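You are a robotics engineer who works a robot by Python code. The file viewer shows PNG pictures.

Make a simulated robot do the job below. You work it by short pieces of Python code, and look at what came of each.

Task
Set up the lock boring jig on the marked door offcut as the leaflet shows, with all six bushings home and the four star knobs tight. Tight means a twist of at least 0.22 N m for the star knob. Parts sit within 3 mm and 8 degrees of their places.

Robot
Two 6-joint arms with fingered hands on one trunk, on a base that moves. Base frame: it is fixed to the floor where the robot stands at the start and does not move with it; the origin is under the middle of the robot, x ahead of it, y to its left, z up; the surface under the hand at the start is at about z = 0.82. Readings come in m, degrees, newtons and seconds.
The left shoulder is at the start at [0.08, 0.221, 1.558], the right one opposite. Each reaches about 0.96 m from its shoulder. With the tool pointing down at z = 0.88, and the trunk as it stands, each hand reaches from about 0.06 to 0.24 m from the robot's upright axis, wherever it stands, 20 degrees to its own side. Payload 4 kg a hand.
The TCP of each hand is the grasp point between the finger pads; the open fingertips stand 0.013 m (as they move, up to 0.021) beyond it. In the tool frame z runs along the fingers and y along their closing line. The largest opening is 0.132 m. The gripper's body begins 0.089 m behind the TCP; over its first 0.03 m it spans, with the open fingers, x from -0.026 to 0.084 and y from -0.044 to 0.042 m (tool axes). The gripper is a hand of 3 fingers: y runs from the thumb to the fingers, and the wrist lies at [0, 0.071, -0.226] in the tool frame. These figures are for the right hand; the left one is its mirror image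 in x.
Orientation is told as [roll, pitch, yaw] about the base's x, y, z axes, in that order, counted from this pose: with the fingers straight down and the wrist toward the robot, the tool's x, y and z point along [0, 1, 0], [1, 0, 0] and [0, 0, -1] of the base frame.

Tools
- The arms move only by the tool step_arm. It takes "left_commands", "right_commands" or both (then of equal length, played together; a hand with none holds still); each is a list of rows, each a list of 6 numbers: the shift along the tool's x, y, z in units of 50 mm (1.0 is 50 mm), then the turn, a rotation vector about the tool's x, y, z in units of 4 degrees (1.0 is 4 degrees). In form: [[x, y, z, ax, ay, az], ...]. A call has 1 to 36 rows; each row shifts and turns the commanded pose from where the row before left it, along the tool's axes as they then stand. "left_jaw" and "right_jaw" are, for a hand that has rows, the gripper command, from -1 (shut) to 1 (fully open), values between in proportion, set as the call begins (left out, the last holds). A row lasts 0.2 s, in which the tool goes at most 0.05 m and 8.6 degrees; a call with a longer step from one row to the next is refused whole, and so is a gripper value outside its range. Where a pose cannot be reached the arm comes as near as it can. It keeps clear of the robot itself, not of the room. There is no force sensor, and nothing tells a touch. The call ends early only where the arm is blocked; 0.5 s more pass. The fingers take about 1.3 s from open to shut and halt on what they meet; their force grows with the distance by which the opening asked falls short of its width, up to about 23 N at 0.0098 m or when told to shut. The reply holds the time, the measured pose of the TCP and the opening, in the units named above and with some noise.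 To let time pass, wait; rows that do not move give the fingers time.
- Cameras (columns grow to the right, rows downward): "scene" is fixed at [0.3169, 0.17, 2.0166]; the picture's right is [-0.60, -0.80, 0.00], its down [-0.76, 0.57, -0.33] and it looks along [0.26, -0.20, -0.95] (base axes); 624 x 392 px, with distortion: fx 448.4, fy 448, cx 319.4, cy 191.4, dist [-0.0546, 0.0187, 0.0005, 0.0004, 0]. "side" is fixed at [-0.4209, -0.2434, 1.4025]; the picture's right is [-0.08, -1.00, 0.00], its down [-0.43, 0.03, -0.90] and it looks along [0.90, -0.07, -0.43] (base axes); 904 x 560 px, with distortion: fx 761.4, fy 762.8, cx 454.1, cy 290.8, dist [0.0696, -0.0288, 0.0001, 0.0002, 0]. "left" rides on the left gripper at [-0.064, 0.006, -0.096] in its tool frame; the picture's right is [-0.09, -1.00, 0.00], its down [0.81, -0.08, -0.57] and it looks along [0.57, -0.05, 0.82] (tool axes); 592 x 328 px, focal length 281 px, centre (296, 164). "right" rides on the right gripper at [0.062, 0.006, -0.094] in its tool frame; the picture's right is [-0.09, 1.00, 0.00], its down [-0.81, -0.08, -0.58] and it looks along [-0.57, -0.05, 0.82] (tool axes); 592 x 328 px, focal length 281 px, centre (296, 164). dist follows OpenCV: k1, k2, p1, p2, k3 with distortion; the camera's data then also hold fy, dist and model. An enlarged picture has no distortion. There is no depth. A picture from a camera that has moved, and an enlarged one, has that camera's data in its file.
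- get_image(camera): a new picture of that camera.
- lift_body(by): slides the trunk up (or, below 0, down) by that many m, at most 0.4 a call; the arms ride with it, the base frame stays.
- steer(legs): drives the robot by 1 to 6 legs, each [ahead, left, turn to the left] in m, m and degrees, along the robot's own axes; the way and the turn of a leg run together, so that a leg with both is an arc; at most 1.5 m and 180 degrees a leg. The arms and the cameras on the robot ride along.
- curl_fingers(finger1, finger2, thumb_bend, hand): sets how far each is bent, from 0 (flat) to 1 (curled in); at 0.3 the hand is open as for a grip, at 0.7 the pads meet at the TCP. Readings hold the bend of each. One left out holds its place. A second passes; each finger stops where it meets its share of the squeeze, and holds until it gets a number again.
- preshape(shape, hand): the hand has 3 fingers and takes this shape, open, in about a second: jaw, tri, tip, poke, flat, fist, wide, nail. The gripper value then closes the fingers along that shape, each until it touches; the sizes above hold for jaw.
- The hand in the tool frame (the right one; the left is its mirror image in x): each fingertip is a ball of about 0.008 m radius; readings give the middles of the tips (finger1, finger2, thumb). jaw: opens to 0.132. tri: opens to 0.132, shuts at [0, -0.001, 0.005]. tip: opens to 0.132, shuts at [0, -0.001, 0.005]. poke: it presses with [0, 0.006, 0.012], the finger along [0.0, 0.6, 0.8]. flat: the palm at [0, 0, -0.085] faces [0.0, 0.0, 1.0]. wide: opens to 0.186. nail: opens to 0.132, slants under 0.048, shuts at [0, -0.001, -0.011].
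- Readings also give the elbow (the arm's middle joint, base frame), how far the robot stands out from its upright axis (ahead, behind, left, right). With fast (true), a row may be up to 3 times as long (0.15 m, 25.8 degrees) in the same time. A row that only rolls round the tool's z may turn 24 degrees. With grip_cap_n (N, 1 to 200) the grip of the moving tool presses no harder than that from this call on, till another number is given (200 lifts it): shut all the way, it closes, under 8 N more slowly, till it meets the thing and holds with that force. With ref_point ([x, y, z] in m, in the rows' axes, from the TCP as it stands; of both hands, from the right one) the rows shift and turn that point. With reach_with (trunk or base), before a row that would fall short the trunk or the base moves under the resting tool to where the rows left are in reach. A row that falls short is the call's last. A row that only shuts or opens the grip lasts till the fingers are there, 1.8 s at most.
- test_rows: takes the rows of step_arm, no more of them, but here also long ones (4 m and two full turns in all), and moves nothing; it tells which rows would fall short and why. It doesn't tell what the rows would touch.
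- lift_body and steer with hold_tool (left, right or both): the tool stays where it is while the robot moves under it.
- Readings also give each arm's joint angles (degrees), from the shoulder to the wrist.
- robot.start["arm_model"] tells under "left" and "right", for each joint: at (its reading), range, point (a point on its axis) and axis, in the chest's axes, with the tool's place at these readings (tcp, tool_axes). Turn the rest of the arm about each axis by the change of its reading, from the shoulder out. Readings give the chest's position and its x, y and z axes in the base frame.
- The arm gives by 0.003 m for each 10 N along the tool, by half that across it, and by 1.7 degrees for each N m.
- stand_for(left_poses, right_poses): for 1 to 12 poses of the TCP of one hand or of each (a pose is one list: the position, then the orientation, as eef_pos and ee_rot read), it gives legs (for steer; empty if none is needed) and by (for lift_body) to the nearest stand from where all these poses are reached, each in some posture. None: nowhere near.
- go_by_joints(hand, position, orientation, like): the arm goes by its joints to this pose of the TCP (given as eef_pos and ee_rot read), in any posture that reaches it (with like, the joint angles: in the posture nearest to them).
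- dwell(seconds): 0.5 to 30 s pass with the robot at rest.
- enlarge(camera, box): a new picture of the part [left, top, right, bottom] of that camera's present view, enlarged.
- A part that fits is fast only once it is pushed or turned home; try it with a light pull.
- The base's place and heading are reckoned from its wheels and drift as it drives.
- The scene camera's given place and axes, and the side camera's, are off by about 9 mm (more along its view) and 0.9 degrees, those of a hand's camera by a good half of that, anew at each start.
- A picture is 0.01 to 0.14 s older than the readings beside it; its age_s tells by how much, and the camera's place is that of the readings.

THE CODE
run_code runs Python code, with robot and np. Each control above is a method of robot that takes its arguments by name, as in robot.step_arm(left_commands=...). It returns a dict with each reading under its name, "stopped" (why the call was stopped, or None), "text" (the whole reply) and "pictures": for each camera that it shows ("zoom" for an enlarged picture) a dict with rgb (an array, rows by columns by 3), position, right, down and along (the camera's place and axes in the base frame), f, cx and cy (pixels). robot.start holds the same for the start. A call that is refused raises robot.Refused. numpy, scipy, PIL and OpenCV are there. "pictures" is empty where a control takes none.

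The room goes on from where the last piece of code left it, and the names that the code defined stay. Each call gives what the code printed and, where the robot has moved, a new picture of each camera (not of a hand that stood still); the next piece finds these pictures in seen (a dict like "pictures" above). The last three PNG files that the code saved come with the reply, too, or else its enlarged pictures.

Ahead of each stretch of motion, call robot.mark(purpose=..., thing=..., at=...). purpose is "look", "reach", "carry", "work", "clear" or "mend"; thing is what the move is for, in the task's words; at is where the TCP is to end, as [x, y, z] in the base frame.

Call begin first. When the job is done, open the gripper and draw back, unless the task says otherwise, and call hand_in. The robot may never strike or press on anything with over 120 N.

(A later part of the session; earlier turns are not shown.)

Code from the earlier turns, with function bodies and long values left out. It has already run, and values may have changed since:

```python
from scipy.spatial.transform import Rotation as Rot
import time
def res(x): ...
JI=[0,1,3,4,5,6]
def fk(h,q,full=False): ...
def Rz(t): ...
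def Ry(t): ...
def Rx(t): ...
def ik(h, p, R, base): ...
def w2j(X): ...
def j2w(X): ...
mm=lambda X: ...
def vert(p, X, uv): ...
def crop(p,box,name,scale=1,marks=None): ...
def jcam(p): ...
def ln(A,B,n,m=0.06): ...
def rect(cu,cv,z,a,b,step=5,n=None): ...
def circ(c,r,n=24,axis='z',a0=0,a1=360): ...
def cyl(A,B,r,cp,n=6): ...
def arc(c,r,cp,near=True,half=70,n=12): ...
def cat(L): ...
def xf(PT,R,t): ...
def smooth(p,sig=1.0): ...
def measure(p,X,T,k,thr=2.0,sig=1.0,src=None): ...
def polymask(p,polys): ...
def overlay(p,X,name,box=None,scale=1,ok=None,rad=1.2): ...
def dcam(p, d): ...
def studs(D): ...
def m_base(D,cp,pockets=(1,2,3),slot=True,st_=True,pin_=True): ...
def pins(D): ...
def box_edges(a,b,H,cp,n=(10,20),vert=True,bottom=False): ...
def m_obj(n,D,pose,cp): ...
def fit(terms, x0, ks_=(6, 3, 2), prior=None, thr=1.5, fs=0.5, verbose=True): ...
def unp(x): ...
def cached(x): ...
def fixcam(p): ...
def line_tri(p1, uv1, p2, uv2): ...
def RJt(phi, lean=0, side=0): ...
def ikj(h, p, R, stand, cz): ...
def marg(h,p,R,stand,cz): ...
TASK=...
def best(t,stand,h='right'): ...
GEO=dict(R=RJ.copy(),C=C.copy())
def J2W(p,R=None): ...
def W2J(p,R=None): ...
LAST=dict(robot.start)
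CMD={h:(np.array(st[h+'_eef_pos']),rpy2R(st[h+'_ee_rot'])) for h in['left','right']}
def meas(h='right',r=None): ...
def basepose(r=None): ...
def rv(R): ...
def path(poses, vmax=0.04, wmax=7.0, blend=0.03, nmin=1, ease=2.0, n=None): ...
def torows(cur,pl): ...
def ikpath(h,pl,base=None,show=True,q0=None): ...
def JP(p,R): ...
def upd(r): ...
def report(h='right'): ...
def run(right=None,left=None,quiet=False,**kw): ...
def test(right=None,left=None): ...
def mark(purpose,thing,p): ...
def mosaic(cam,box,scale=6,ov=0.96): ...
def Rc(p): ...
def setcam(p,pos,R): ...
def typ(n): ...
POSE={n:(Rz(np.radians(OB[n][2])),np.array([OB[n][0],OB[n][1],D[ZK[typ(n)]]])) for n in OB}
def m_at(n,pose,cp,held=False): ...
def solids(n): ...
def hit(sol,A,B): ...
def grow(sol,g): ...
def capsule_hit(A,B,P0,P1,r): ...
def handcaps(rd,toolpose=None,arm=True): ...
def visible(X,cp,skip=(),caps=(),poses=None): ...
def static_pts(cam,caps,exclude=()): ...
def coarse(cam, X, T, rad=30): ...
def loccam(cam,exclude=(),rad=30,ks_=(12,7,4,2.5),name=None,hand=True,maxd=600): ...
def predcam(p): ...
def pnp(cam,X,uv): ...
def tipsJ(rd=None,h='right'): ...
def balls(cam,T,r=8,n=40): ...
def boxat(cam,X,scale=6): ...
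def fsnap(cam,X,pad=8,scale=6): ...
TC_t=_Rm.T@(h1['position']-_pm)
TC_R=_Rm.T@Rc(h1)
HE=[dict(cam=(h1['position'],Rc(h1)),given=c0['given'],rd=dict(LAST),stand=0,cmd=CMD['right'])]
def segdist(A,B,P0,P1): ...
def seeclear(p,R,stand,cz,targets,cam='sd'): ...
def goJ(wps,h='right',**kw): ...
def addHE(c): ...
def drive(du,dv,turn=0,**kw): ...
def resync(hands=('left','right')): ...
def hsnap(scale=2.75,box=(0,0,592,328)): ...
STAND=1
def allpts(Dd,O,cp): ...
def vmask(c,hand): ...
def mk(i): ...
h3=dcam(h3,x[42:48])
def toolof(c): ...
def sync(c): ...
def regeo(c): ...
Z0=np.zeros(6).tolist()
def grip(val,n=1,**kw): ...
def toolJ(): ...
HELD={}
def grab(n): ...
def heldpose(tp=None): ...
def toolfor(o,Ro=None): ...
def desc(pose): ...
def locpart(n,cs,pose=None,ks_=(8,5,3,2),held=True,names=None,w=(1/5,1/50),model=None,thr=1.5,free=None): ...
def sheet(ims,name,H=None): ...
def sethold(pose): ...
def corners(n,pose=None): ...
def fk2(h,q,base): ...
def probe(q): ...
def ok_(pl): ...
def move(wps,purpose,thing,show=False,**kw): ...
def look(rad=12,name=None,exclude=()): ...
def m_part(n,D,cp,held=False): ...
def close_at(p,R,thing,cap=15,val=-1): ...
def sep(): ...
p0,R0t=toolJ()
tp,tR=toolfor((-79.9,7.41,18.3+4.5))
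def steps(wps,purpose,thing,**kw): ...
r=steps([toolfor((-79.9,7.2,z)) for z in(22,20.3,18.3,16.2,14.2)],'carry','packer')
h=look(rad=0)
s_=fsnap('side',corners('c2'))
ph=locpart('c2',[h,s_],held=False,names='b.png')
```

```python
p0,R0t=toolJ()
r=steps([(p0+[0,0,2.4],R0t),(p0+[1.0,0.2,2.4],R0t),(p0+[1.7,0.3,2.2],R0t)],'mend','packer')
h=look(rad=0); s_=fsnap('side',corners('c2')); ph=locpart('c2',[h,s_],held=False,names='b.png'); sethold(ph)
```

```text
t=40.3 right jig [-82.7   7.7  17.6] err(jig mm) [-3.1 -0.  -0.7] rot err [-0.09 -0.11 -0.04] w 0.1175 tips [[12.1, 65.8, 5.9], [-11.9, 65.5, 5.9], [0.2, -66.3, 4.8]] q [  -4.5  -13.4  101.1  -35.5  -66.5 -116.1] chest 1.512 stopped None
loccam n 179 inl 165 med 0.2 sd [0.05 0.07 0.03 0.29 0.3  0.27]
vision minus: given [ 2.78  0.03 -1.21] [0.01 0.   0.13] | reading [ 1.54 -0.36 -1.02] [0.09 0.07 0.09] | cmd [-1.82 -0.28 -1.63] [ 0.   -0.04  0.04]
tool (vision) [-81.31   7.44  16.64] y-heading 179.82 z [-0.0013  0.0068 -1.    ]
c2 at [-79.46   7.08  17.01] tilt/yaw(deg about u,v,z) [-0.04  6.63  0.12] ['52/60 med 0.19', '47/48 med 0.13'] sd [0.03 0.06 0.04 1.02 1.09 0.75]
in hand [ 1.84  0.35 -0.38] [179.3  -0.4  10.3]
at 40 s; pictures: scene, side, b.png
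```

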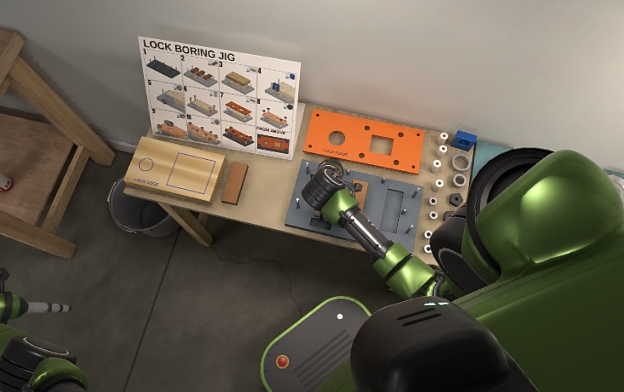

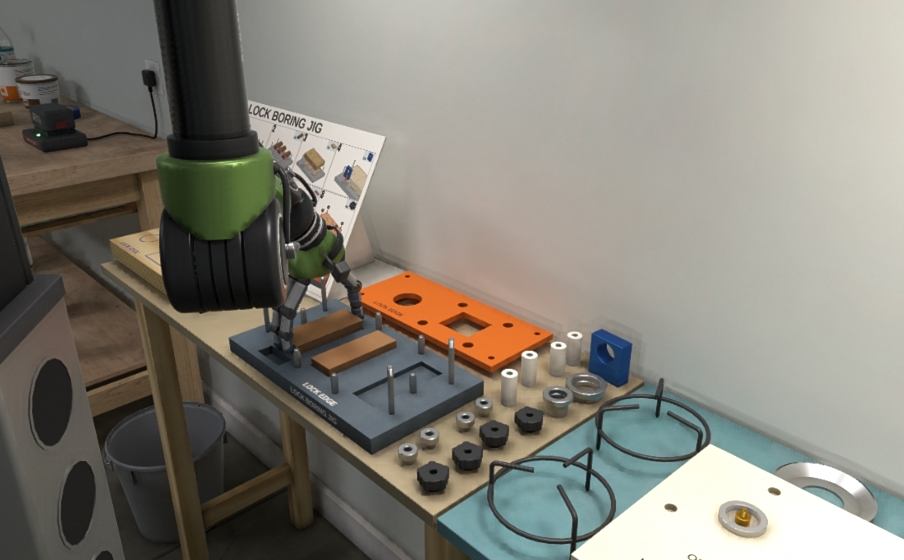

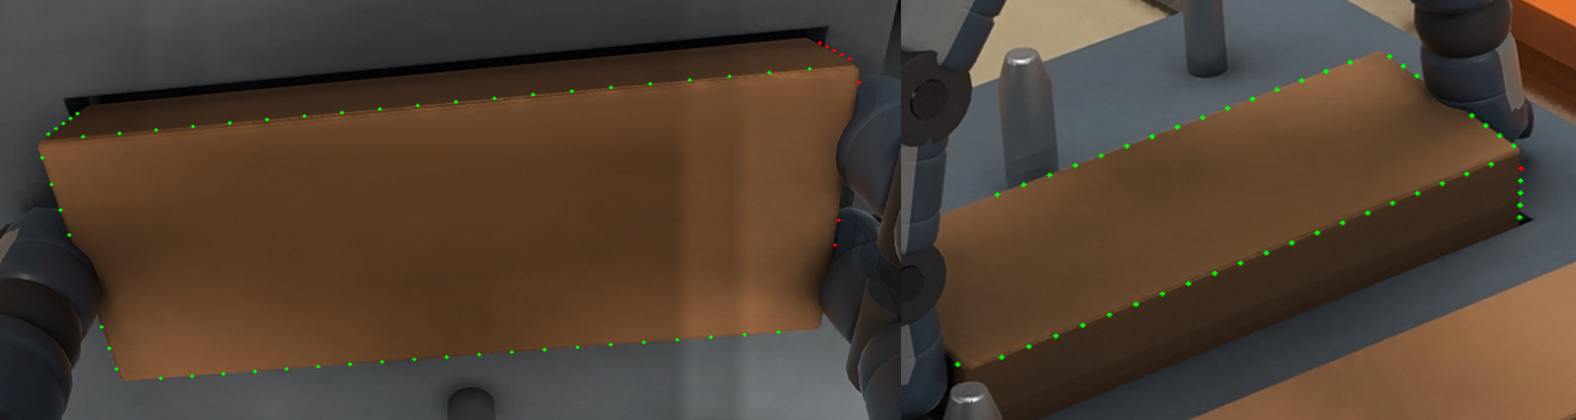

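```python
def qof(p,R,rd):
    S=ik('right',p,R,BASE1); q0=np.array(rd['right_joint angles'])[JI]; return min(S,key=lambda a:np.abs(a[0]-q0).sum())[0]
BASE1=[0.2033,0.1469,-0.25,1.511]
cum=np.zeros(6); prev=None
for i,e in enumerate(HE[2:],2):
    R=e['cam'][1]@TC_R.T; p=e['cam'][0]-R@TC_t; qa=qof(*JP(p,R),e['rd']); qc=qof(*e['cmd'],e['rd']); qr=np.array(e['rd']['right_joint angles'])[JI]
    if prev is not None:
        d=qa-qc
        if i not in(3,4): cum=cum+d
        print(i,'asked',(qc-prev).round(2),'miss',d.round(2),'cum',cum.round(2),'read-vis',(qr-qa).round(2))
    prev=qa
```

```text
3 asked [  0.11   0.61 -18.15  -1.72  13.89  10.54] miss [-0.34  0.4  -0.61 -0.45 -0.2   0.25] cum [0. 0. 0. 0. 0. 0.] read-vis [ 0.01 -0.6   0.85  0.15  0.08  0.04]
4 asked [ 50.47 -35.75  40.13  23.11  21.83 -52.67] miss [-17.53   3.71   6.67  -8.47 -15.74  14.71] cum [0. 0. 0. 0. 0. 0.] read-vis [ 0.27 -0.36  0.26  0.22  0.09 -0.2 ]
5 asked [ -7.01   5.37 -16.87  -6.84   6.39  12.78] miss [-0.03 -0.16  0.26 -0.06 -0.27  0.36] cum [-0.03 -0.16  0.26 -0.06 -0.27  0.36] read-vis [ 0.01 -0.27  0.27  0.01 -0.03  0.06]
6 asked [ 0.26  0.22 -1.24  0.03  1.39  0.13] miss [ 0.21  0.13 -0.11  0.29 -0.   -0.41] cum [ 0.18 -0.03  0.15  0.24 -0.27 -0.05] read-vis [ 0.04 -0.32  0.32 -0.01 -0.12  0.03]
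7 asked [-0.11  0.09 -1.31 -0.57  1.08  1.05] miss [ 0.21  0.1  -0.    0.3  -0.04 -0.43] cum [ 0.39  0.07  0.15  0.54 -0.31 -0.48] read-vis [ 0.14 -0.21  0.23  0.06 -0.07  0.01]
8 asked [-28.97  36.13 -40.18  -8.29 -13.92  28.52] miss [-0.4   0.2  -0.18 -0.5  -0.64  0.18] cum [-0.01  0.27 -0.02  0.04 -0.94 -0.3 ] read-vis [ 0.11 -0.83  1.38  0.35 -0.01 -0.19]
9 asked [ 17.58 -27.49  35.38   5.19   4.66 -19.75] miss [ 0.44 -0.09 -0.32  0.4   0.91 -0.08] cum [ 0.43  0.18 -0.35  0.44 -0.04 -0.38] read-vis [-0.01 -0.35  0.42  0.05 -0.18 -0.05]
10 asked [-14.9   17.86 -22.89  -5.13 -11.1   23.26] miss [ 0.15  0.13 -0.2  -0.22 -0.03  0.3 ] cum [ 0.57  0.3  -0.55  0.23 -0.06 -0.08] read-vis [-0.06 -0.53  0.91  0.2  -0.15 -0.12]
11 asked [ 14.65 -17.96  23.14   5.28  10.82 -23.12] miss [ 0.06  0.    0.08  0.33  0.   -0.5 ] cum [ 0.63  0.3  -0.47  0.55 -0.06 -0.58] read-vis [ 0.04 -0.38  0.39  0.09 -0.18  0.01]
12 asked [-0.34  0.44 -1.98 -0.88  1.    1.3 ] miss [ 0.07 -0.27  0.51  0.05  0.07  0.13] cum [ 0.7   0.03  0.04  0.61  0.01 -0.45] read-vis [ 0.02 -0.24  0.27  0.11 -0.15 -0.03]
13 asked [ 0.24 -0.23  0.57  0.16 -0.13 -0.43] miss [-0.26  0.24 -0.48 -0.15  0.05  0.33] cum [ 0.43  0.27 -0.44  0.46  0.06 -0.11] read-vis [ 0.04 -0.25  0.38  0.1  -0.07 -0.03]
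at 40 s; pictures: none, as the robot has not moved
```

```python
r=robot.dwell(seconds=0.6); upd(r); report()
h=look(rad=0); s_=fsnap('side',corners('c2')); ph=locpart('c2',[h,s_],held=False,names='b.png'); sethold(ph)
```

```text
t=40.9 right jig [-82.4   7.8  17.4] err(jig mm) [-1.   0.4  0.7] rot err [-0.09 -0.07 -0.09] w 0.1175 tips [[12.1, 65.8, 5.9], [-11.9, 65.5, 5.9], [0.2, -66.3, 4.8]] q [  -4.3  -13.5  101.1  -35.4  -66.4 -116.2] chest 1.5112 stopped None
loccam n 181 inl 166 med 0.17 sd [0.05 0.07 0.03 0.27 0.29 0.24]
vision minus: given [ 2.82 -0.01 -1.24] [0.01 0.   0.13] | reading [ 1.71 -0.24 -1.15] [0.09 0.13 0.14] | cmd [ 0.51  0.23 -0.33] [0.   0.05 0.06]
tool (vision) [-80.9    7.6   16.37] y-heading 179.88 z [-0.0022  0.0069 -1.    ]
c2 at [-79.15   7.35  16.61] tilt/yaw(deg about u,v,z) [-0.02  7.35  0.22] ['57/60 med 0.19', '47/48 med 0.23'] sd [0.03 0.05 0.04 1.11 1.11 0.77]
in hand [ 1.74  0.25 -0.24] [179.2  -0.5  11.3]
at 41 s; pictures: scene, side, b.png
```

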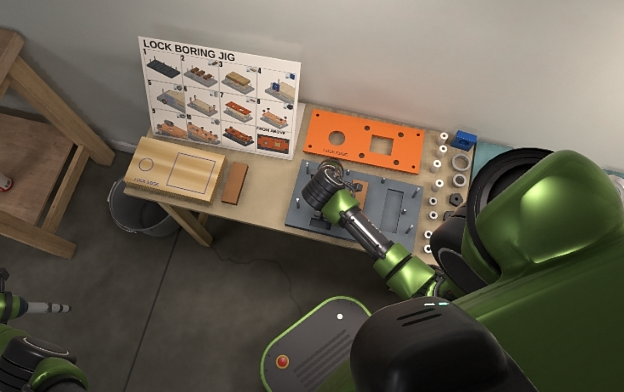

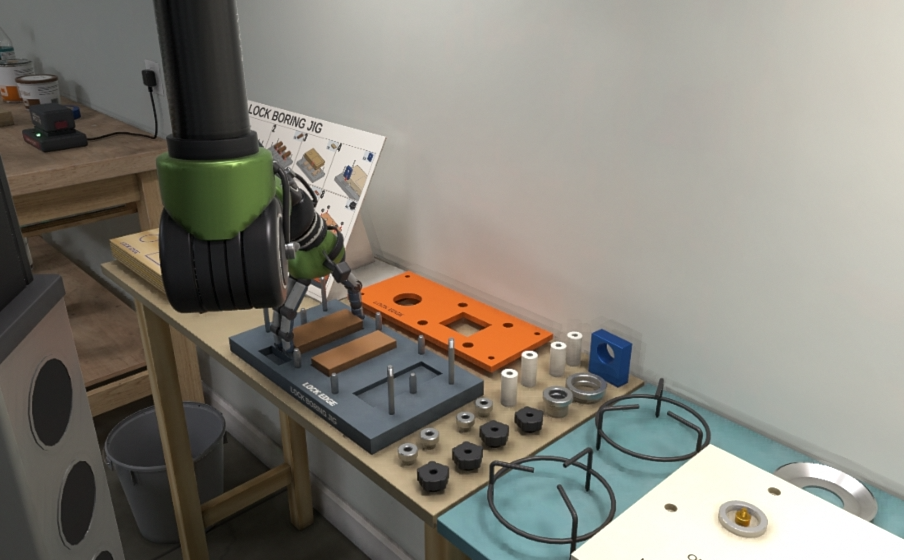

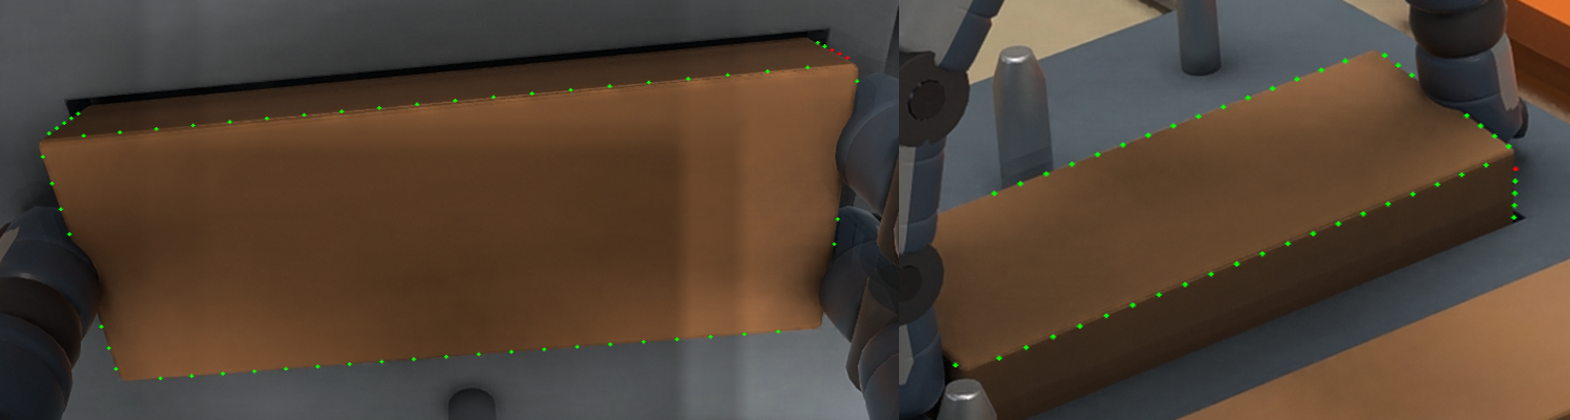

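```python
import re,ast
def ttips(rows):
    t=robot.test_rows(right_commands=rows)['text']; m=re.search(r'right fingertips at the last pose.*?: (\[\[.*?\]\])',t); return np.array(ast.literal_eval(m.group(1)))
def cmdtips(pre=(),n=8):
    R=CMD['right'][1]; acc=[]
    for k in range(n):
        d=np.ones(3)*(k+0.5-n/2)/n*0.001; acc.append(ttips(list(pre)+[[*map(float,R.T@d/0.05),0,0,0]])-d)
    return np.mean(acc,0)
t0=time.time(); A=cmdtips(); print(time.time()-t0)
Aj=np.array([W2J(a) for a in A]); print(Aj); p,R=toolJ(); T=p+np.array(LAST['right_fingertips'])*1000@R.T; print(T); print((Aj-T))
print(h3['rd']['chest axes'],LAST['chest axes'],LAST['chest position'])
```

```text
1.5109460353851318
[[-69.4291 -58.4322  10.188 ]
 [-93.3433 -58.3829  10.063 ]
 [-80.6342  73.6157  11.563 ]]
[[-68.9509 -58.1819   9.9924]
 [-92.9502 -57.8308  10.0474]
 [-80.5652  73.9325  12.0235]]
[[-0.4782 -0.2503  0.1956]
 [-0.3931 -0.5521  0.0156]
 [-0.0691 -0.3168 -0.4605]]
[[1.0, -0.0044, -0.0023], [0.0044, 1.0, -0.001], [0.0023, 0.001, 1.0]] [[1.0, -0.0043, -0.0019], [0.0043, 1.0, -0.0011], [0.0019, 0.0011, 1.0]] [0.203, 0.1483, 1.5112]
at 41 s; pictures: scene, side
```

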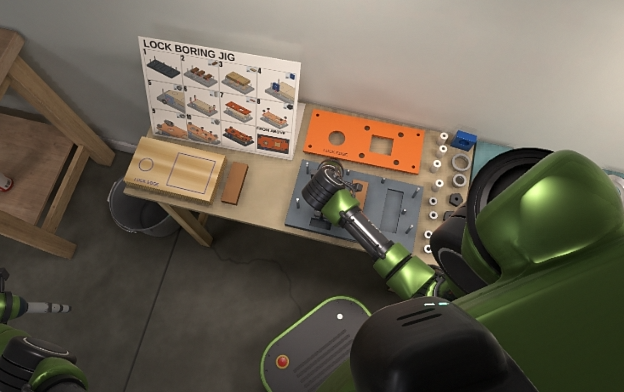

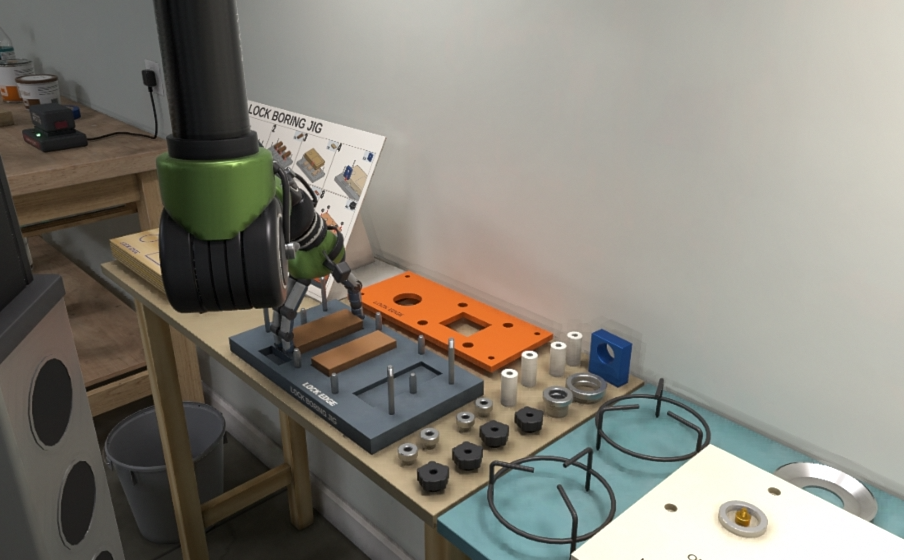

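```python
def truecmd():
    A=cmdtips(); B=cmdtips([[0,0,-2.0,0,0,0]],n=4) if False else None
    return np.array([W2J(a) for a in A])
def aim():
    p,R=toolJ(); T=p+np.array(LAST['right_fingertips'])*1000@R.T; d=(truecmd()-T).mean(0); print('aim minus vision',d.round(2)); return d
p0,R0t=toolJ()
r=steps([(p0+[0,0,2.5],R0t),(p0+[1.2,0,2.5],R0t)]+[(p0+[1.2,0,2.5],R0t)]*3,'mend','packer')
h=look(rad=0); s_=fsnap('side',corners('c2')); ph=locpart('c2',[h,s_],held=False,names='b.png'); sethold(ph); aim()
def edge(n,loc): R,o=POSE[n]; return o+np.array(loc,float)@R.T
print(edge('c2',[(-22,-60,-18.8),(-22,60,-18.8),(22,-60,-18.8),(22,60,-18.8)]))
```

```text
t=42.0 right jig [-80.1   8.2  17.5] err(jig mm) [-0.4  0.6 -1.4] rot err [-0.49 -0.22 -0.24] w 0.1175 tips [[12.1, 65.8, 5.9], [-11.9, 65.5, 5.9], [0.2, -66.3, 4.8]] q [  -4.2  -13.5  101.3  -35.1  -66.6 -116.7] chest 1.5112 stopped None
loccam n 183 inl 165 med 0.2 sd [0.05 0.06 0.03 0.27 0.3  0.22]
vision minus: given [ 1.73 -0.27 -0.22] [0.02 0.07 0.09] | reading [ 0.27 -0.41 -0.56] [0.24 0.07 0.23] | cmd [-0.6   0.85 -1.66] [-0.25 -0.16 -0.01]
tool (vision) [-80.     7.99  17.  ] y-heading 179.87 z [ 0.0006  0.0024 -1.    ]
c2 at [-78.36   7.74  17.06] tilt/yaw(deg about u,v,z) [-0.39  4.47  0.09] ['52/60 med 0.22', '47/47 med 0.18'] sd [0.03 0.07 0.04 1.1  1.08 0.84]
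in hand [ 1.64  0.24 -0.06] [179.3  -0.3   7.1]
aim minus vision [-0.01 -0.69  1.69]
[[-101.6504  -52.4135    0.4307]
 [-101.8719   67.5837   -0.3688]
 [ -57.7844  -52.3554   -2.9994]
 [ -58.0058   67.6418   -3.7988]]
at 42 s; pictures: scene, side, b.png
```

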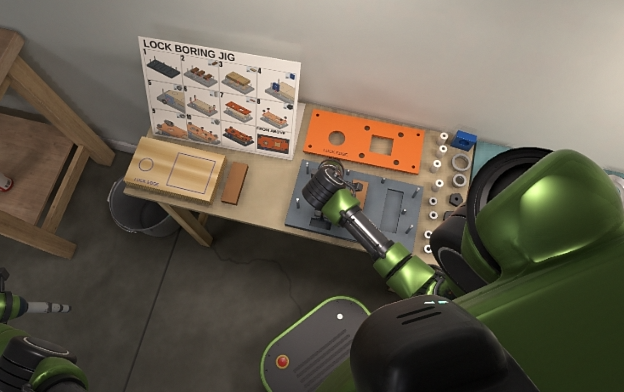

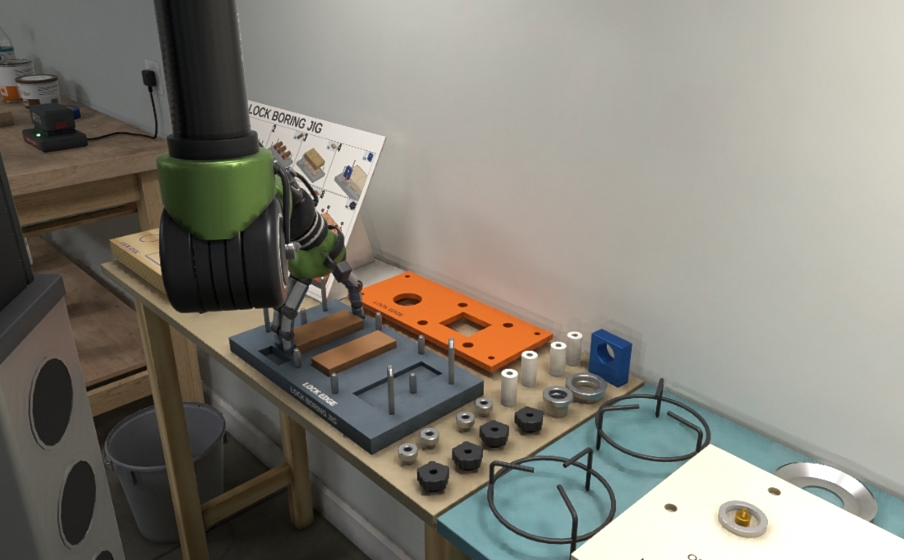

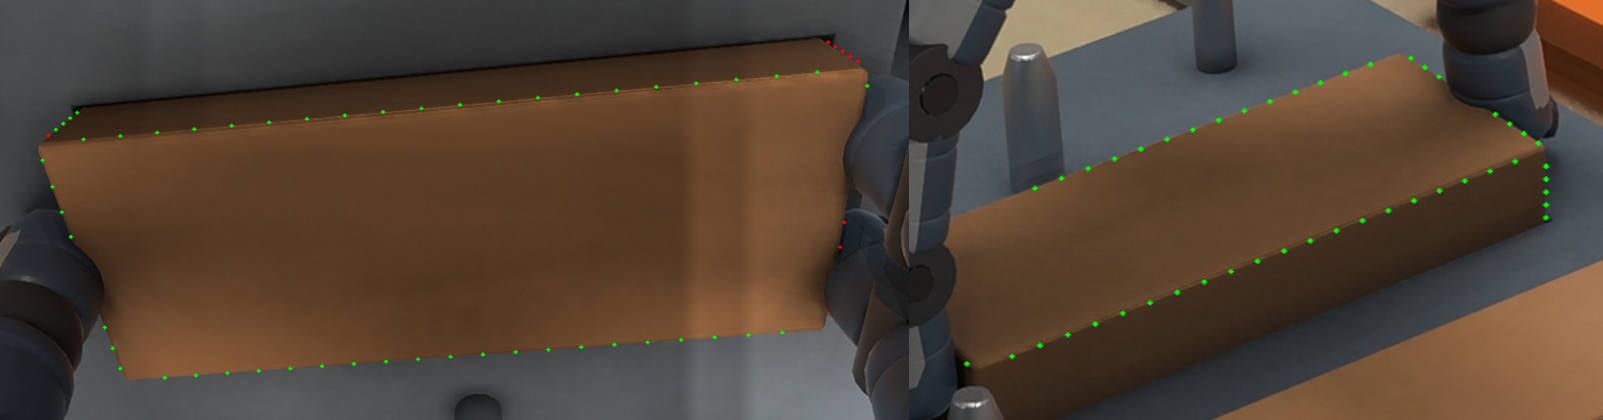

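```python
p0,R0t=toolJ()
r=steps([(p0+[-0.3,-0.1,-1.4],R0t),(p0+[-0.6,-0.2,-2.8],R0t)]+[(p0+[-0.6,-0.2,-2.8],R0t)]*2,'carry','packer')
h=look(rad=0); ph=locpart('c2',[h],held=False,names='b.png'); sethold(ph); aim()
print(edge('c2',[(-22,-60,-18.8),(-22,60,-18.8),(22,-60,-18.8),(22,60,-18.8)]))
```

```text
t=42.9 right jig [-79.9   7.2  16.8] err(jig mm) [ 0.7 -0.5  2.6] rot err [-0.24 -0.07 -0.23] w 0.1175 tips [[12.1, 65.8, 5.9], [-11.9, 65.5, 5.9], [0.2, -66.3, 4.8]] q [  -4.1  -13.6  101.1  -35.2  -66.4 -116.5] chest 1.5122 stopped None
loccam n 182 inl 170 med 0.15 sd [0.04 0.06 0.03 0.27 0.26 0.24]
vision minus: given [ 1.07 -1.08 -0.68] [0.03 0.03 0.15] | reading [ 0.4   0.06 -1.23] [0.24 0.07 0.24] | cmd [ 0.98 -0.3   1.43] [0.   0.   0.01]
tool (vision) [-79.62   7.49  15.63] y-heading 179.87 z [ 0.0006  0.0025 -1.    ]
c2 at [-78.21   7.52  15.41] tilt/yaw(deg about u,v,z) [-0.55  4.76  0.15] ['58/59 med 0.16'] sd [0.03 0.11 0.06 2.42 1.53 1.35]
in hand [ 1.41 -0.03  0.23] [179.1  -0.4   7.5]
aim minus vision [-1.05 -0.47  0.31]
[[-101.5153  -52.7033   -0.9407]
 [-101.8714   67.2909   -2.0689]
 [ -57.6669  -52.6074   -4.5895]
 [ -58.0231   67.3867   -5.7176]]
at 43 s; pictures: scene, side, b.png
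```

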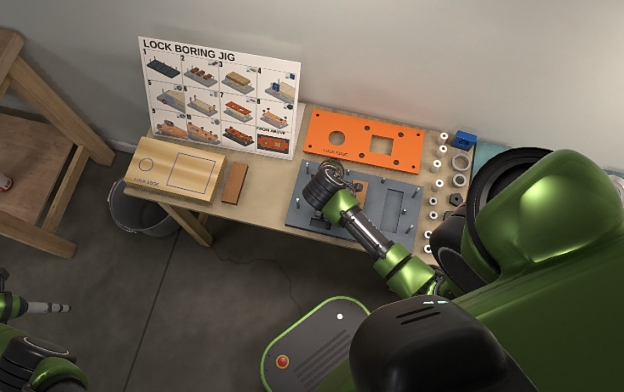

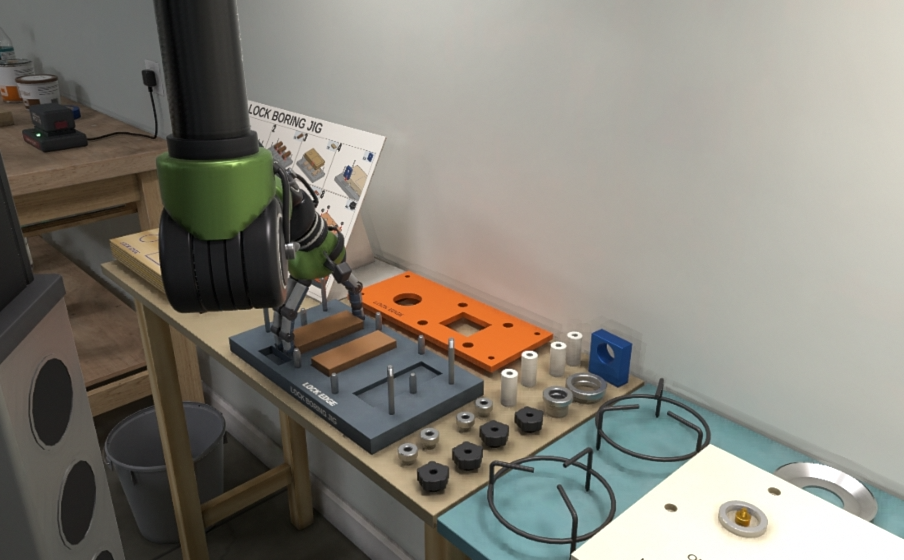

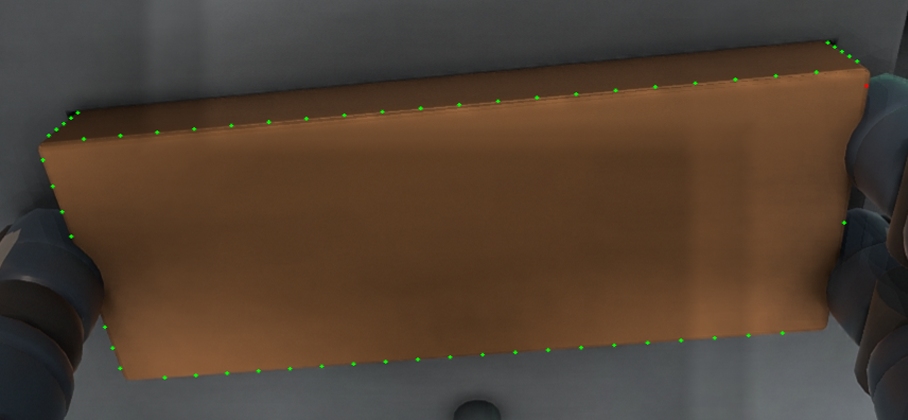

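```python
def getaim():
    a=ttips([Z0]).mean(0); ax=[]
    for i in range(3):
        e=np.zeros(6); e[i]=70; ax.append((ttips([e.tolist()]).mean(0)-ttips([(-e).tolist()]).mean(0))/7.0)
    R=np.array(ax).T; u_,_,vt=np.linalg.svd(R); R=u_@vt
    A=cmdtips(); return A.mean(0)-R@np.array(LAST['right_fingertips']).mean(0),R
AIM=getaim(); pj,Rj=W2J(*AIM); p,R=toolJ(); print(pj,p,np.degrees(rv(R@Rj.T)))
# E: actual minus aim, in the jig frame
E=dict(p=p-pj,R=R@Rj.T); TR=[]
def toaim(pw,Rw):
    p,R=W2J(pw,Rw); return JP(p-E['p'],E['R'].T@R)
def rowsof(pl): return torows(AIM,[toaim(*a) for a in pl])
def ok_(pl):
    t=robot.test_rows(right_commands=rowsof(pl))['text']
    if 'every row' not in t: print(t); raise RuntimeError('out of reach')
def run(pl,**kw):
    global AIM
    r=robot.step_arm(right_commands=rowsof(pl),**kw); upd(r); TR.append(dict(aims=[AIM]+[toaim(*a) for a in pl],base=basepose(),vis=None)); AIM=toaim(*pl[-1]); CMD['right']=pl[-1]; report()
    if r['stopped'] or 'out of reach' in r['text']:
        print(r['text']); AIM=getaim(); p,R=W2J(*AIM); CMD['right']=JP(p+E['p'],E['R']@R)
    return r
def sync(c,quiet=False):
    p,R=toolof(c); pj,Rj=W2J(*AIM); E['p']=p-pj; E['R']=R@Rj.T; CMD['right']=JP(p,R)
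    if TR: TR[-1]['vis']=JP(p,R); TR[-1]['q']=np.array(LAST['right_joint angles'])[JI]
    print('tool (vision)',p.round(2),'y-heading',np.degrees(np.arctan2(-R[0,1],R[1,1])).round(2),'z',R[:,2].round(4),'E',E['p'].round(2),np.degrees(rv(E['R'])).round(2))
def addHE(c): HE.append(dict(cam=(c['position'],Rc(c)),given=c['given'],rd=c['rd'],stand=STAND,cmd=CMD['right'],aim=AIM,geo=dict(GEO)))
mark('clear','packer',CMD['right'][0]); r=grip(1,1); HELD.clear()
s_=fsnap('side',corners('c2'))
h=look(rad=0,exclude=('c2',)); POSE['c2']=locpart('c2',[h],(np.eye(3),np.array([-79.3,7.5,11.4])),held=False,names='b.png')
```

```text
Traceback (most recent call last):
  File "code55", line 8, in <module>
    AIM=getaim(); pj,Rj=W2J(*AIM); p,R=toolJ(); print(pj,p,np.degrees(rv(R@Rj.T)))
  File "code55", line 5, in getaim
    e=np.zeros(6); e[i]=70; ax.append((ttips([e.tolist()]).mean(0)-ttips([(-e).tolist()]).mean(0))/7.0)
                                       ~~~~~^^^^^^^^^^^^^^
  File "code52", line 4, in ttips
    t=robot.test_rows(right_commands=rows)['text']; m=re.search(r'right fingertips at the last pose.*?: (\[\[.*?\]\])',t); return np.array(ast.literal_eval(m.group(1)))
      ~~~~~~~~~~~~~~~^^^^^^^^^^^^^^^^^^^^^
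Refused: 70.0 is not a number from -30 to 30
at 43 s; pictures: scene, side
```

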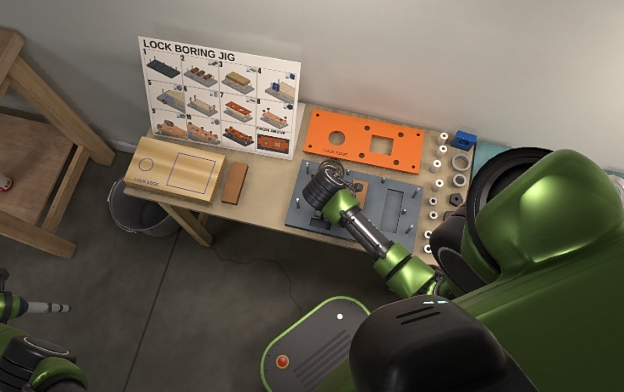

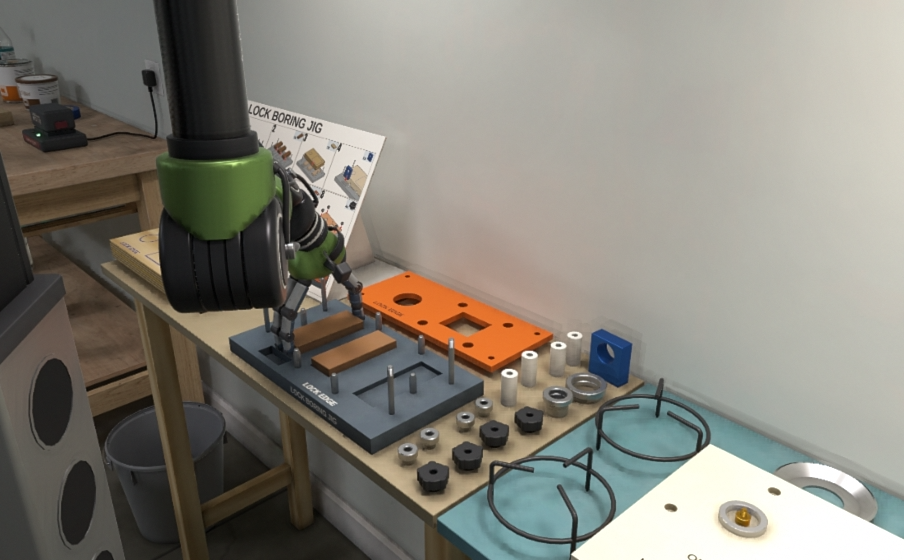

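```python
def getaim():
    ax=[]
    for i in range(3):
        e=np.zeros(6); e[i]=20; ax.append((ttips([e.tolist()]).mean(0)-ttips([(-e).tolist()]).mean(0))/2.0)
    R=np.array(ax).T; u_,_,vt=np.linalg.svd(R); R=u_@vt
    A=cmdtips(); return A.mean(0)-R@np.array(LAST['right_fingertips']).mean(0),R
t0=time.time(); AIM=getaim(); pj,Rj=W2J(*AIM); p,R=toolJ(); print(pj,p,np.degrees(rv(R@Rj.T)),time.time()-t0)
assert np.linalg.norm(p-pj)<3 and np.degrees(np.linalg.norm(rv(R@Rj.T)))<1.5
E=dict(p=p-pj,R=R@Rj.T); TR=[]
def toaim(pw,Rw):
    p,R=W2J(pw,Rw); return JP(p-E['p'],E['R'].T@R)
def rowsof(pl): return torows(AIM,[toaim(*a) for a in pl])
def ok_(pl):
    t=robot.test_rows(right_commands=rowsof(pl))['text']
    if 'every row' not in t: print(t); raise RuntimeError('out of reach')
def run(pl,**kw):
    global AIM
    r=robot.step_arm(right_commands=rowsof(pl),**kw); upd(r); TR.append(dict(aims=[AIM]+[toaim(*a) for a in pl],base=basepose(),vis=None)); AIM=toaim(*pl[-1]); CMD['right']=pl[-1]; report()
    if r['stopped'] or 'out of reach' in r['text']:
        print(r['text']); AIM=getaim(); p,R=W2J(*AIM); CMD['right']=JP(p+E['p'],E['R']@R)
    return r
def sync(c,quiet=False):
    p,R=toolof(c); pj,Rj=W2J(*AIM); E['p']=p-pj; E['R']=R@Rj.T; CMD['right']=JP(p,R)
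    if TR: TR[-1]['vis']=JP(p,R); TR[-1]['q']=np.array(LAST['right_joint angles'])[JI]
    print('tool (vision)',p.round(2),'y-heading',np.degrees(np.arctan2(-R[0,1],R[1,1])).round(2),'z',R[:,2].round(4),'E',E['p'].round(2),np.degrees(rv(E['R'])).round(2))
def addHE(c): HE.append(dict(cam=(c['position'],Rc(c)),given=c['given'],rd=c['rd'],stand=STAND,cmd=CMD['right'],aim=AIM,geo=dict(GEO)))
mark('clear','packer',CMD['right'][0]); r=grip(1,1); HELD.clear()
h=look(rad=0,exclude=('c2',)); POSE['c2']=locpart('c2',[h],(np.eye(3),np.array([-79.3,7.5,11.4])),held=False,names='b.png')
```

```text
[-80.6249   7.013   15.9543] [-79.6191   7.4902  15.6316] [-0.0316  0.1984  0.1598] 7.269669532775879
t=44.1 right jig [-80.    7.5  16.8] err(jig mm) [-0.4  0.   1.1] rot err [-0.24 -0.07 -0.24] w 0.1324 tips [[12.2, 74.4, 4.5], [-11.2, 74.3, 4.6], [0.0, -74.7, 4.6]] q [  -4.2  -13.5  101.1  -35.2  -66.4 -116.5] chest 1.5122 stopped None
loccam n 180 inl 161 med 0.17 sd [0.04 0.06 0.03 0.26 0.29 0.21]
tool (vision) [-79.74   7.77  15.62] y-heading 179.88 z [ 0.0007  0.0025 -1.    ] E [ 0.88  0.75 -0.34] [-0.03  0.19  0.16]
c2 at [-79.48   7.5   11.  ] tilt/yaw(deg about u,v,z) [-0.01  0.79 -0.23] ['61/68 med 0.15'] sd [0.04 0.11 0.08 2.83 1.81 1.62]
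at 44 s; pictures: scene, right, side, b.png
```

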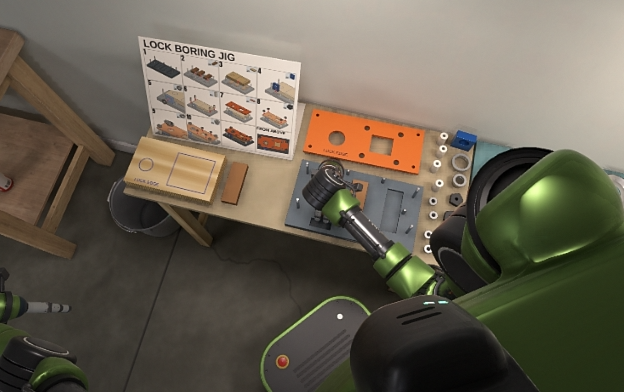

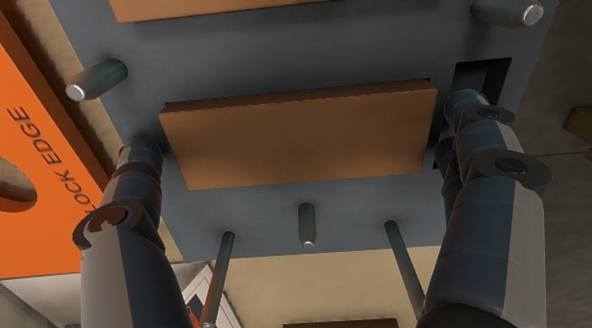

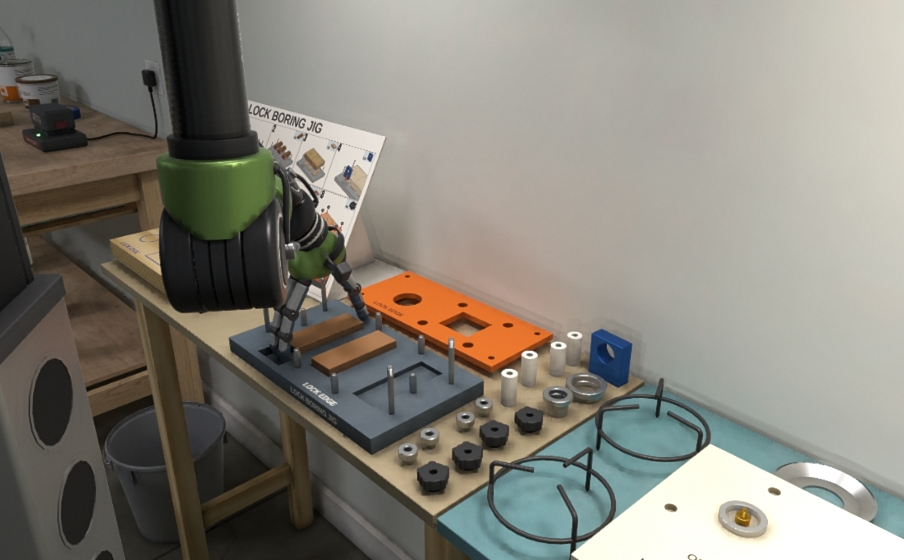

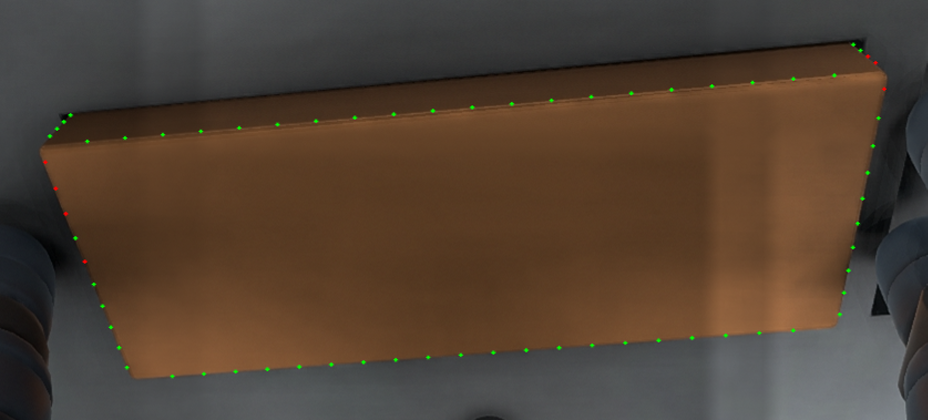

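```python
POSE['c2']=(Rz(np.radians(-0.2)),np.array([-79.4,7.5,11.3]))
p0,R0t=toolJ(); g=np.array([*POSE['c1'][1][:2],-4.0]); Rg=RJt(180+0.62)
r=move([((p0[0],p0[1],102),R0t),((-250,g[1],102),Rg),((g[0],g[1],55),Rg),(g,Rg)],'reach','packer',blend=0.025,vmax=0.038,show=True)
h=look(name='a.png')
```

```text
right 13 rows; q min [ -23.  -14.   48.  -42.  -85. -123.] max [ -4.  26. 113. -33. -67. -93.] step 12.0 unreach 0
t=47.2 right jig [-342.7  -13.6   -4.1] err(jig mm) [-0.2  0.2 -0.1] rot err [ 0.1  -0.2  -0.39] w 0.1324 tips [[11.7, 74.0, 6.8], [-11.2, 74.3, 4.6], [0.0, -74.7, 4.6]] q [-23.2  26.   49.1 -41.9 -68.3 -92.6] chest 1.5121 stopped None
loccam n 93 inl 70 med 0.36 sd [0.17 0.33 0.17 1.68 1.72 1.15]
tool (vision) [-342.88  -13.96   -3.64] y-heading -179.46 z [ 0.0133 -0.0051 -0.9999] E [0.47 0.66 0.03] [-0.33 -0.57  0.09]
at 47 s; pictures: scene, right, side, a.png
```

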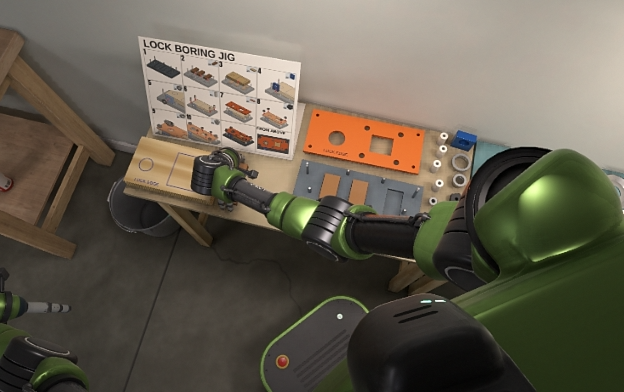

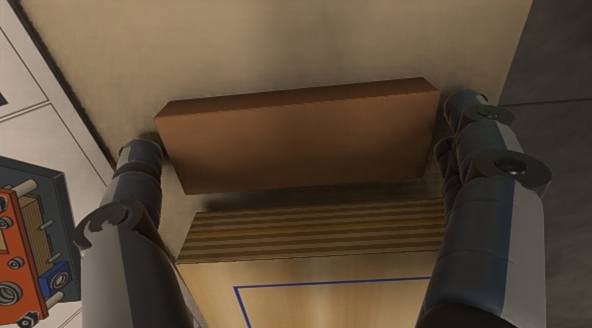

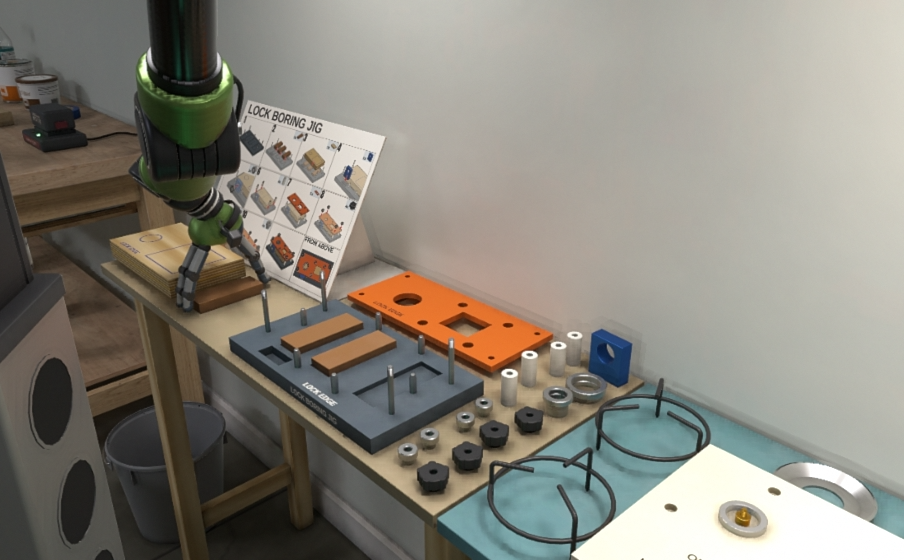

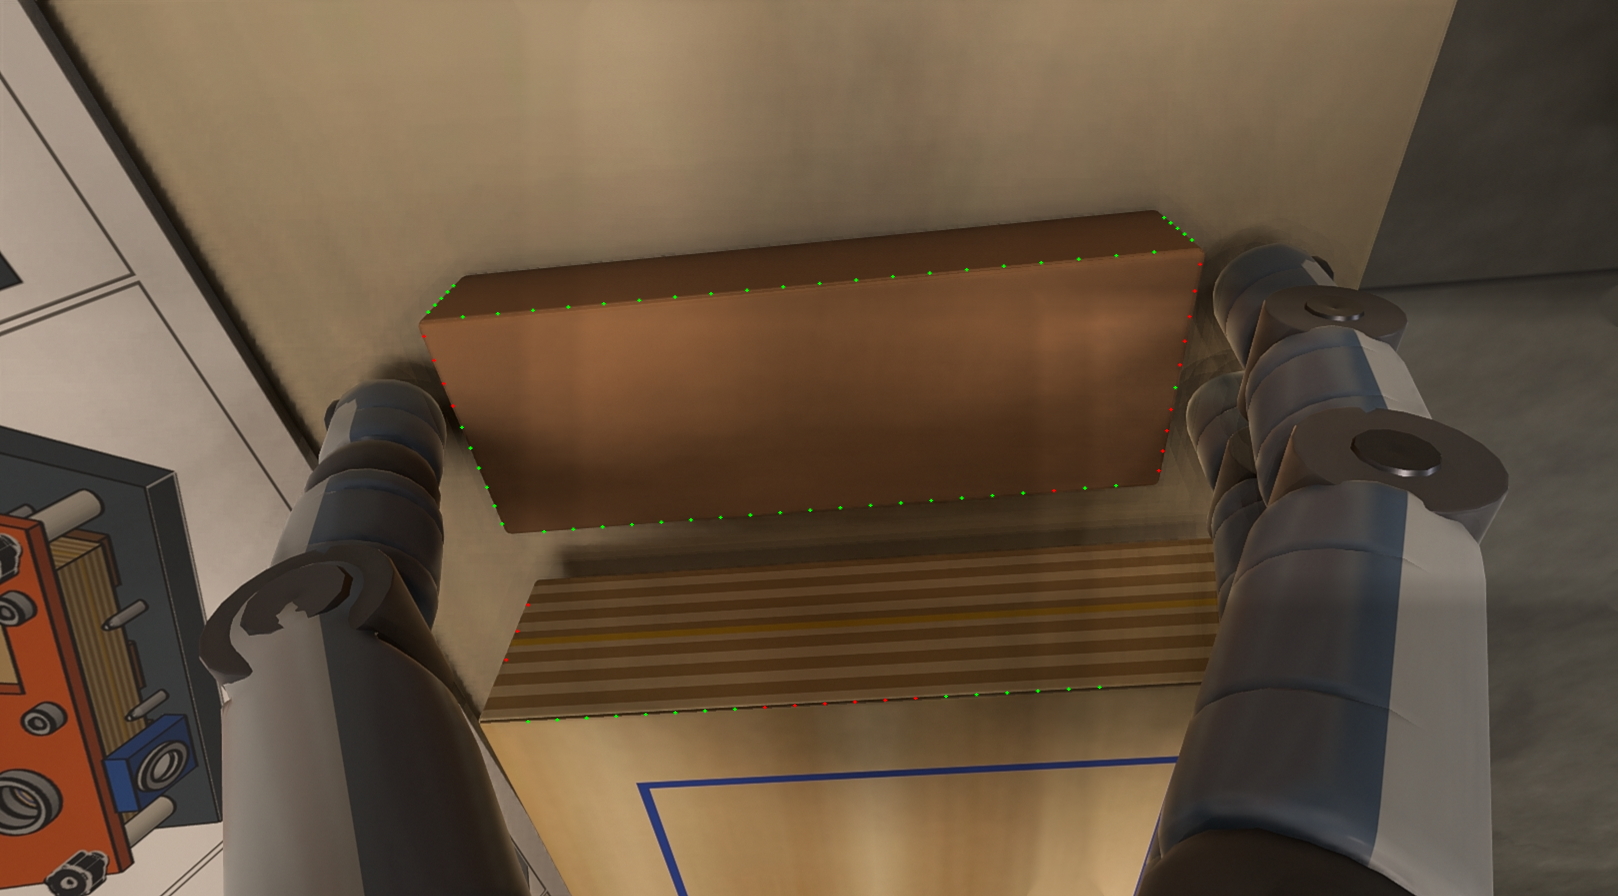

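```python
E['R']=Rot.from_rotvec(np.radians([0,0.05,0.15])).as_matrix(); pj,Rj=W2J(*AIM); CMD['right']=JP(pj+E['p'],E['R']@Rj)
mark('reach','packer',CMD['right'][0]); r=grip(-1,1,grip_cap_n=15); print(sep(),r['right_bend'])
def marg(h,p,R,stand,cz):
    S=ikj(h,p,R,stand,cz)
    if not S: return -99
    q,m,_,_=S[0]; return min(m,(q[2]-18)/2,max(12-q[0],q[1]+22.5))
TASK.update({'p3':[((100,7.5,60),RJt(180)),((100,7.5,14),RJt(180))],'wp':[((0,7.5,110),RJt(180)),((0,7.5,35),RJt(180))],
 'k':[((270,-80,-3),RJt(-90)),((270,-80,90),RJt(-90)),((270,84,-3),RJt(-90))],'b':[((215,-73,-4),RJt(-90)),((215,-73,80),RJt(-90)),((0,48,70),RJt(-90)),((100,-42,70),RJt(-90))],
 'st':[((a,b,z),RJt(-90)) for a in(-150,150) for b in(-45,59) for z in(45,120)]})
def standof(us,vs,hd): off=Rz(np.radians(hd+90))@np.array([76.3,-221,0]); return (us-off[0],vs-off[1],hd)
for us,vs in [(260,-300),(300,-260),(300,-300),(350,-240),(350,-280),(400,-240),(400,-280)]:
    for cz in [1.51,1.56]:
        print(us,vs,cz,' '.join('%s:%d'%(t,min(marg('right',p,R,standof(us,vs,51),cz) for p,R in TASK[t])) for t in['p3','wp','bl','mb','mbi','S4','o','k','b','st']),'see',[int(seeclear((u,v,60),RJt(ph),standof(us,vs,51),cz,[(u,v,40)])) for u,v,ph in[(100,7,180),(0,7,180),(-80,-75,-90),(150,-45,-90),(150,59,-90),(-150,-45,-90),(-150,59,-90)]])
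```

```text
t=48.6 right jig [-342.8  -13.3   -4.1] err(jig mm) [ 0.1  0.7 -0.5] rot err [ 0.17  0.04 -0.37] w 0.1164 tips [[12.4, 66.0, 5.5], [-12.0, 66.2, 4.5], [0.1, -65.6, 4.8]] q [-23.2  25.9  49.2 -41.9 -68.2 -92.5] chest 1.5121 stopped None
131.7 [0.35, 0.35, 0.35]
260 -300 1.51 p3:7 wp:18 bl:-3 mb:13 mbi:12 S4:26 o:11 k:0 b:-1 st:3 see [66, 15, -43, 79, 79, -34, 6]
260 -300 1.56 p3:8 wp:17 bl:0 mb:19 mbi:-99 S4:20 o:-99 k:0 b:0 st:3 see [79, 38, -4, 96, 98, 12, 55]
300 -260 1.51 p3:7 wp:19 bl:-2 mb:14 mbi:4 S4:21 o:15 k:-8 b:-7 st:0 see [0, -32, -57, 49, 50, -33, -6]
300 -260 1.56 p3:7 wp:18 bl:-5 mb:21 mbi:-99 S4:24 o:2 k:-7 b:-6 st:-1 see [20, 3, -13, 63, 67, 13, 47]
300 -300 1.51 p3:11 wp:22 bl:-4 mb:16 mbi:6 S4:23 o:6 k:-1 b:-1 st:5 see [30, -6, -56, 61, 58, -31, 11]
300 -300 1.56 p3:12 wp:22 bl:1 mb:21 mbi:-99 S4:19 o:-99 k:-1 b:0 st:4 see [45, 22, -10, 75, 75, 18, 68]
350 -240 1.51 p3:15 wp:24 bl:-1 mb:19 mbi:-99 S4:11 o:13 k:-12 b:-9 st:0 see [-53, -51, -30, -25, -1, -9, 9]
350 -240 1.56 p3:15 wp:24 bl:-6 mb:22 mbi:-99 S4:13 o:-99 k:-11 b:-8 st:0 see [-18, -4, 4, -3, 20, 35, 66]
350 -280 1.51 p3:14 wp:27 bl:-5 mb:19 mbi:-99 S4:13 o:2 k:-5 b:-3 st:5 see [-22, -35, -49, 0, 12, -15, 22]
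350 -280 1.56 p3:15 wp:27 bl:-2 mb:23 mbi:-99 S4:16 o:-99 k:-5 b:-2 st:5 see [0, 5, -5, 15, 32, 35, 88]
400 -240 1.51 p3:20 wp:30 bl:-2 mb:22 mbi:-99 S4:2 o:3 k:-10 b:-4 st:4 see [-72, -43, -11, -79, -43, 15, 43]
400 -240 1.56 p3:20 wp:26 bl:-5 mb:23 mbi:-99 S4:2 o:-99 k:-9 b:-4 st:1 see [-27, 5, 21, -43, -14, 48, 76]
400 -280 1.51 p3:20 wp:29 bl:-2 mb:24 mbi:-99 S4:4 o:-99 k:-4 b:0 st:8 see [-50, -36, -30, -49, -26, 11, 65]
400 -280 1.56 p3:21 wp:23 bl:-4 mb:23 mbi:-99 S4:5 o:-99 k:-3 b:0 st:-99 see [-17, 10, 12, -28, 0, 69, -999]
at 49 s; pictures: scene, right, side
```

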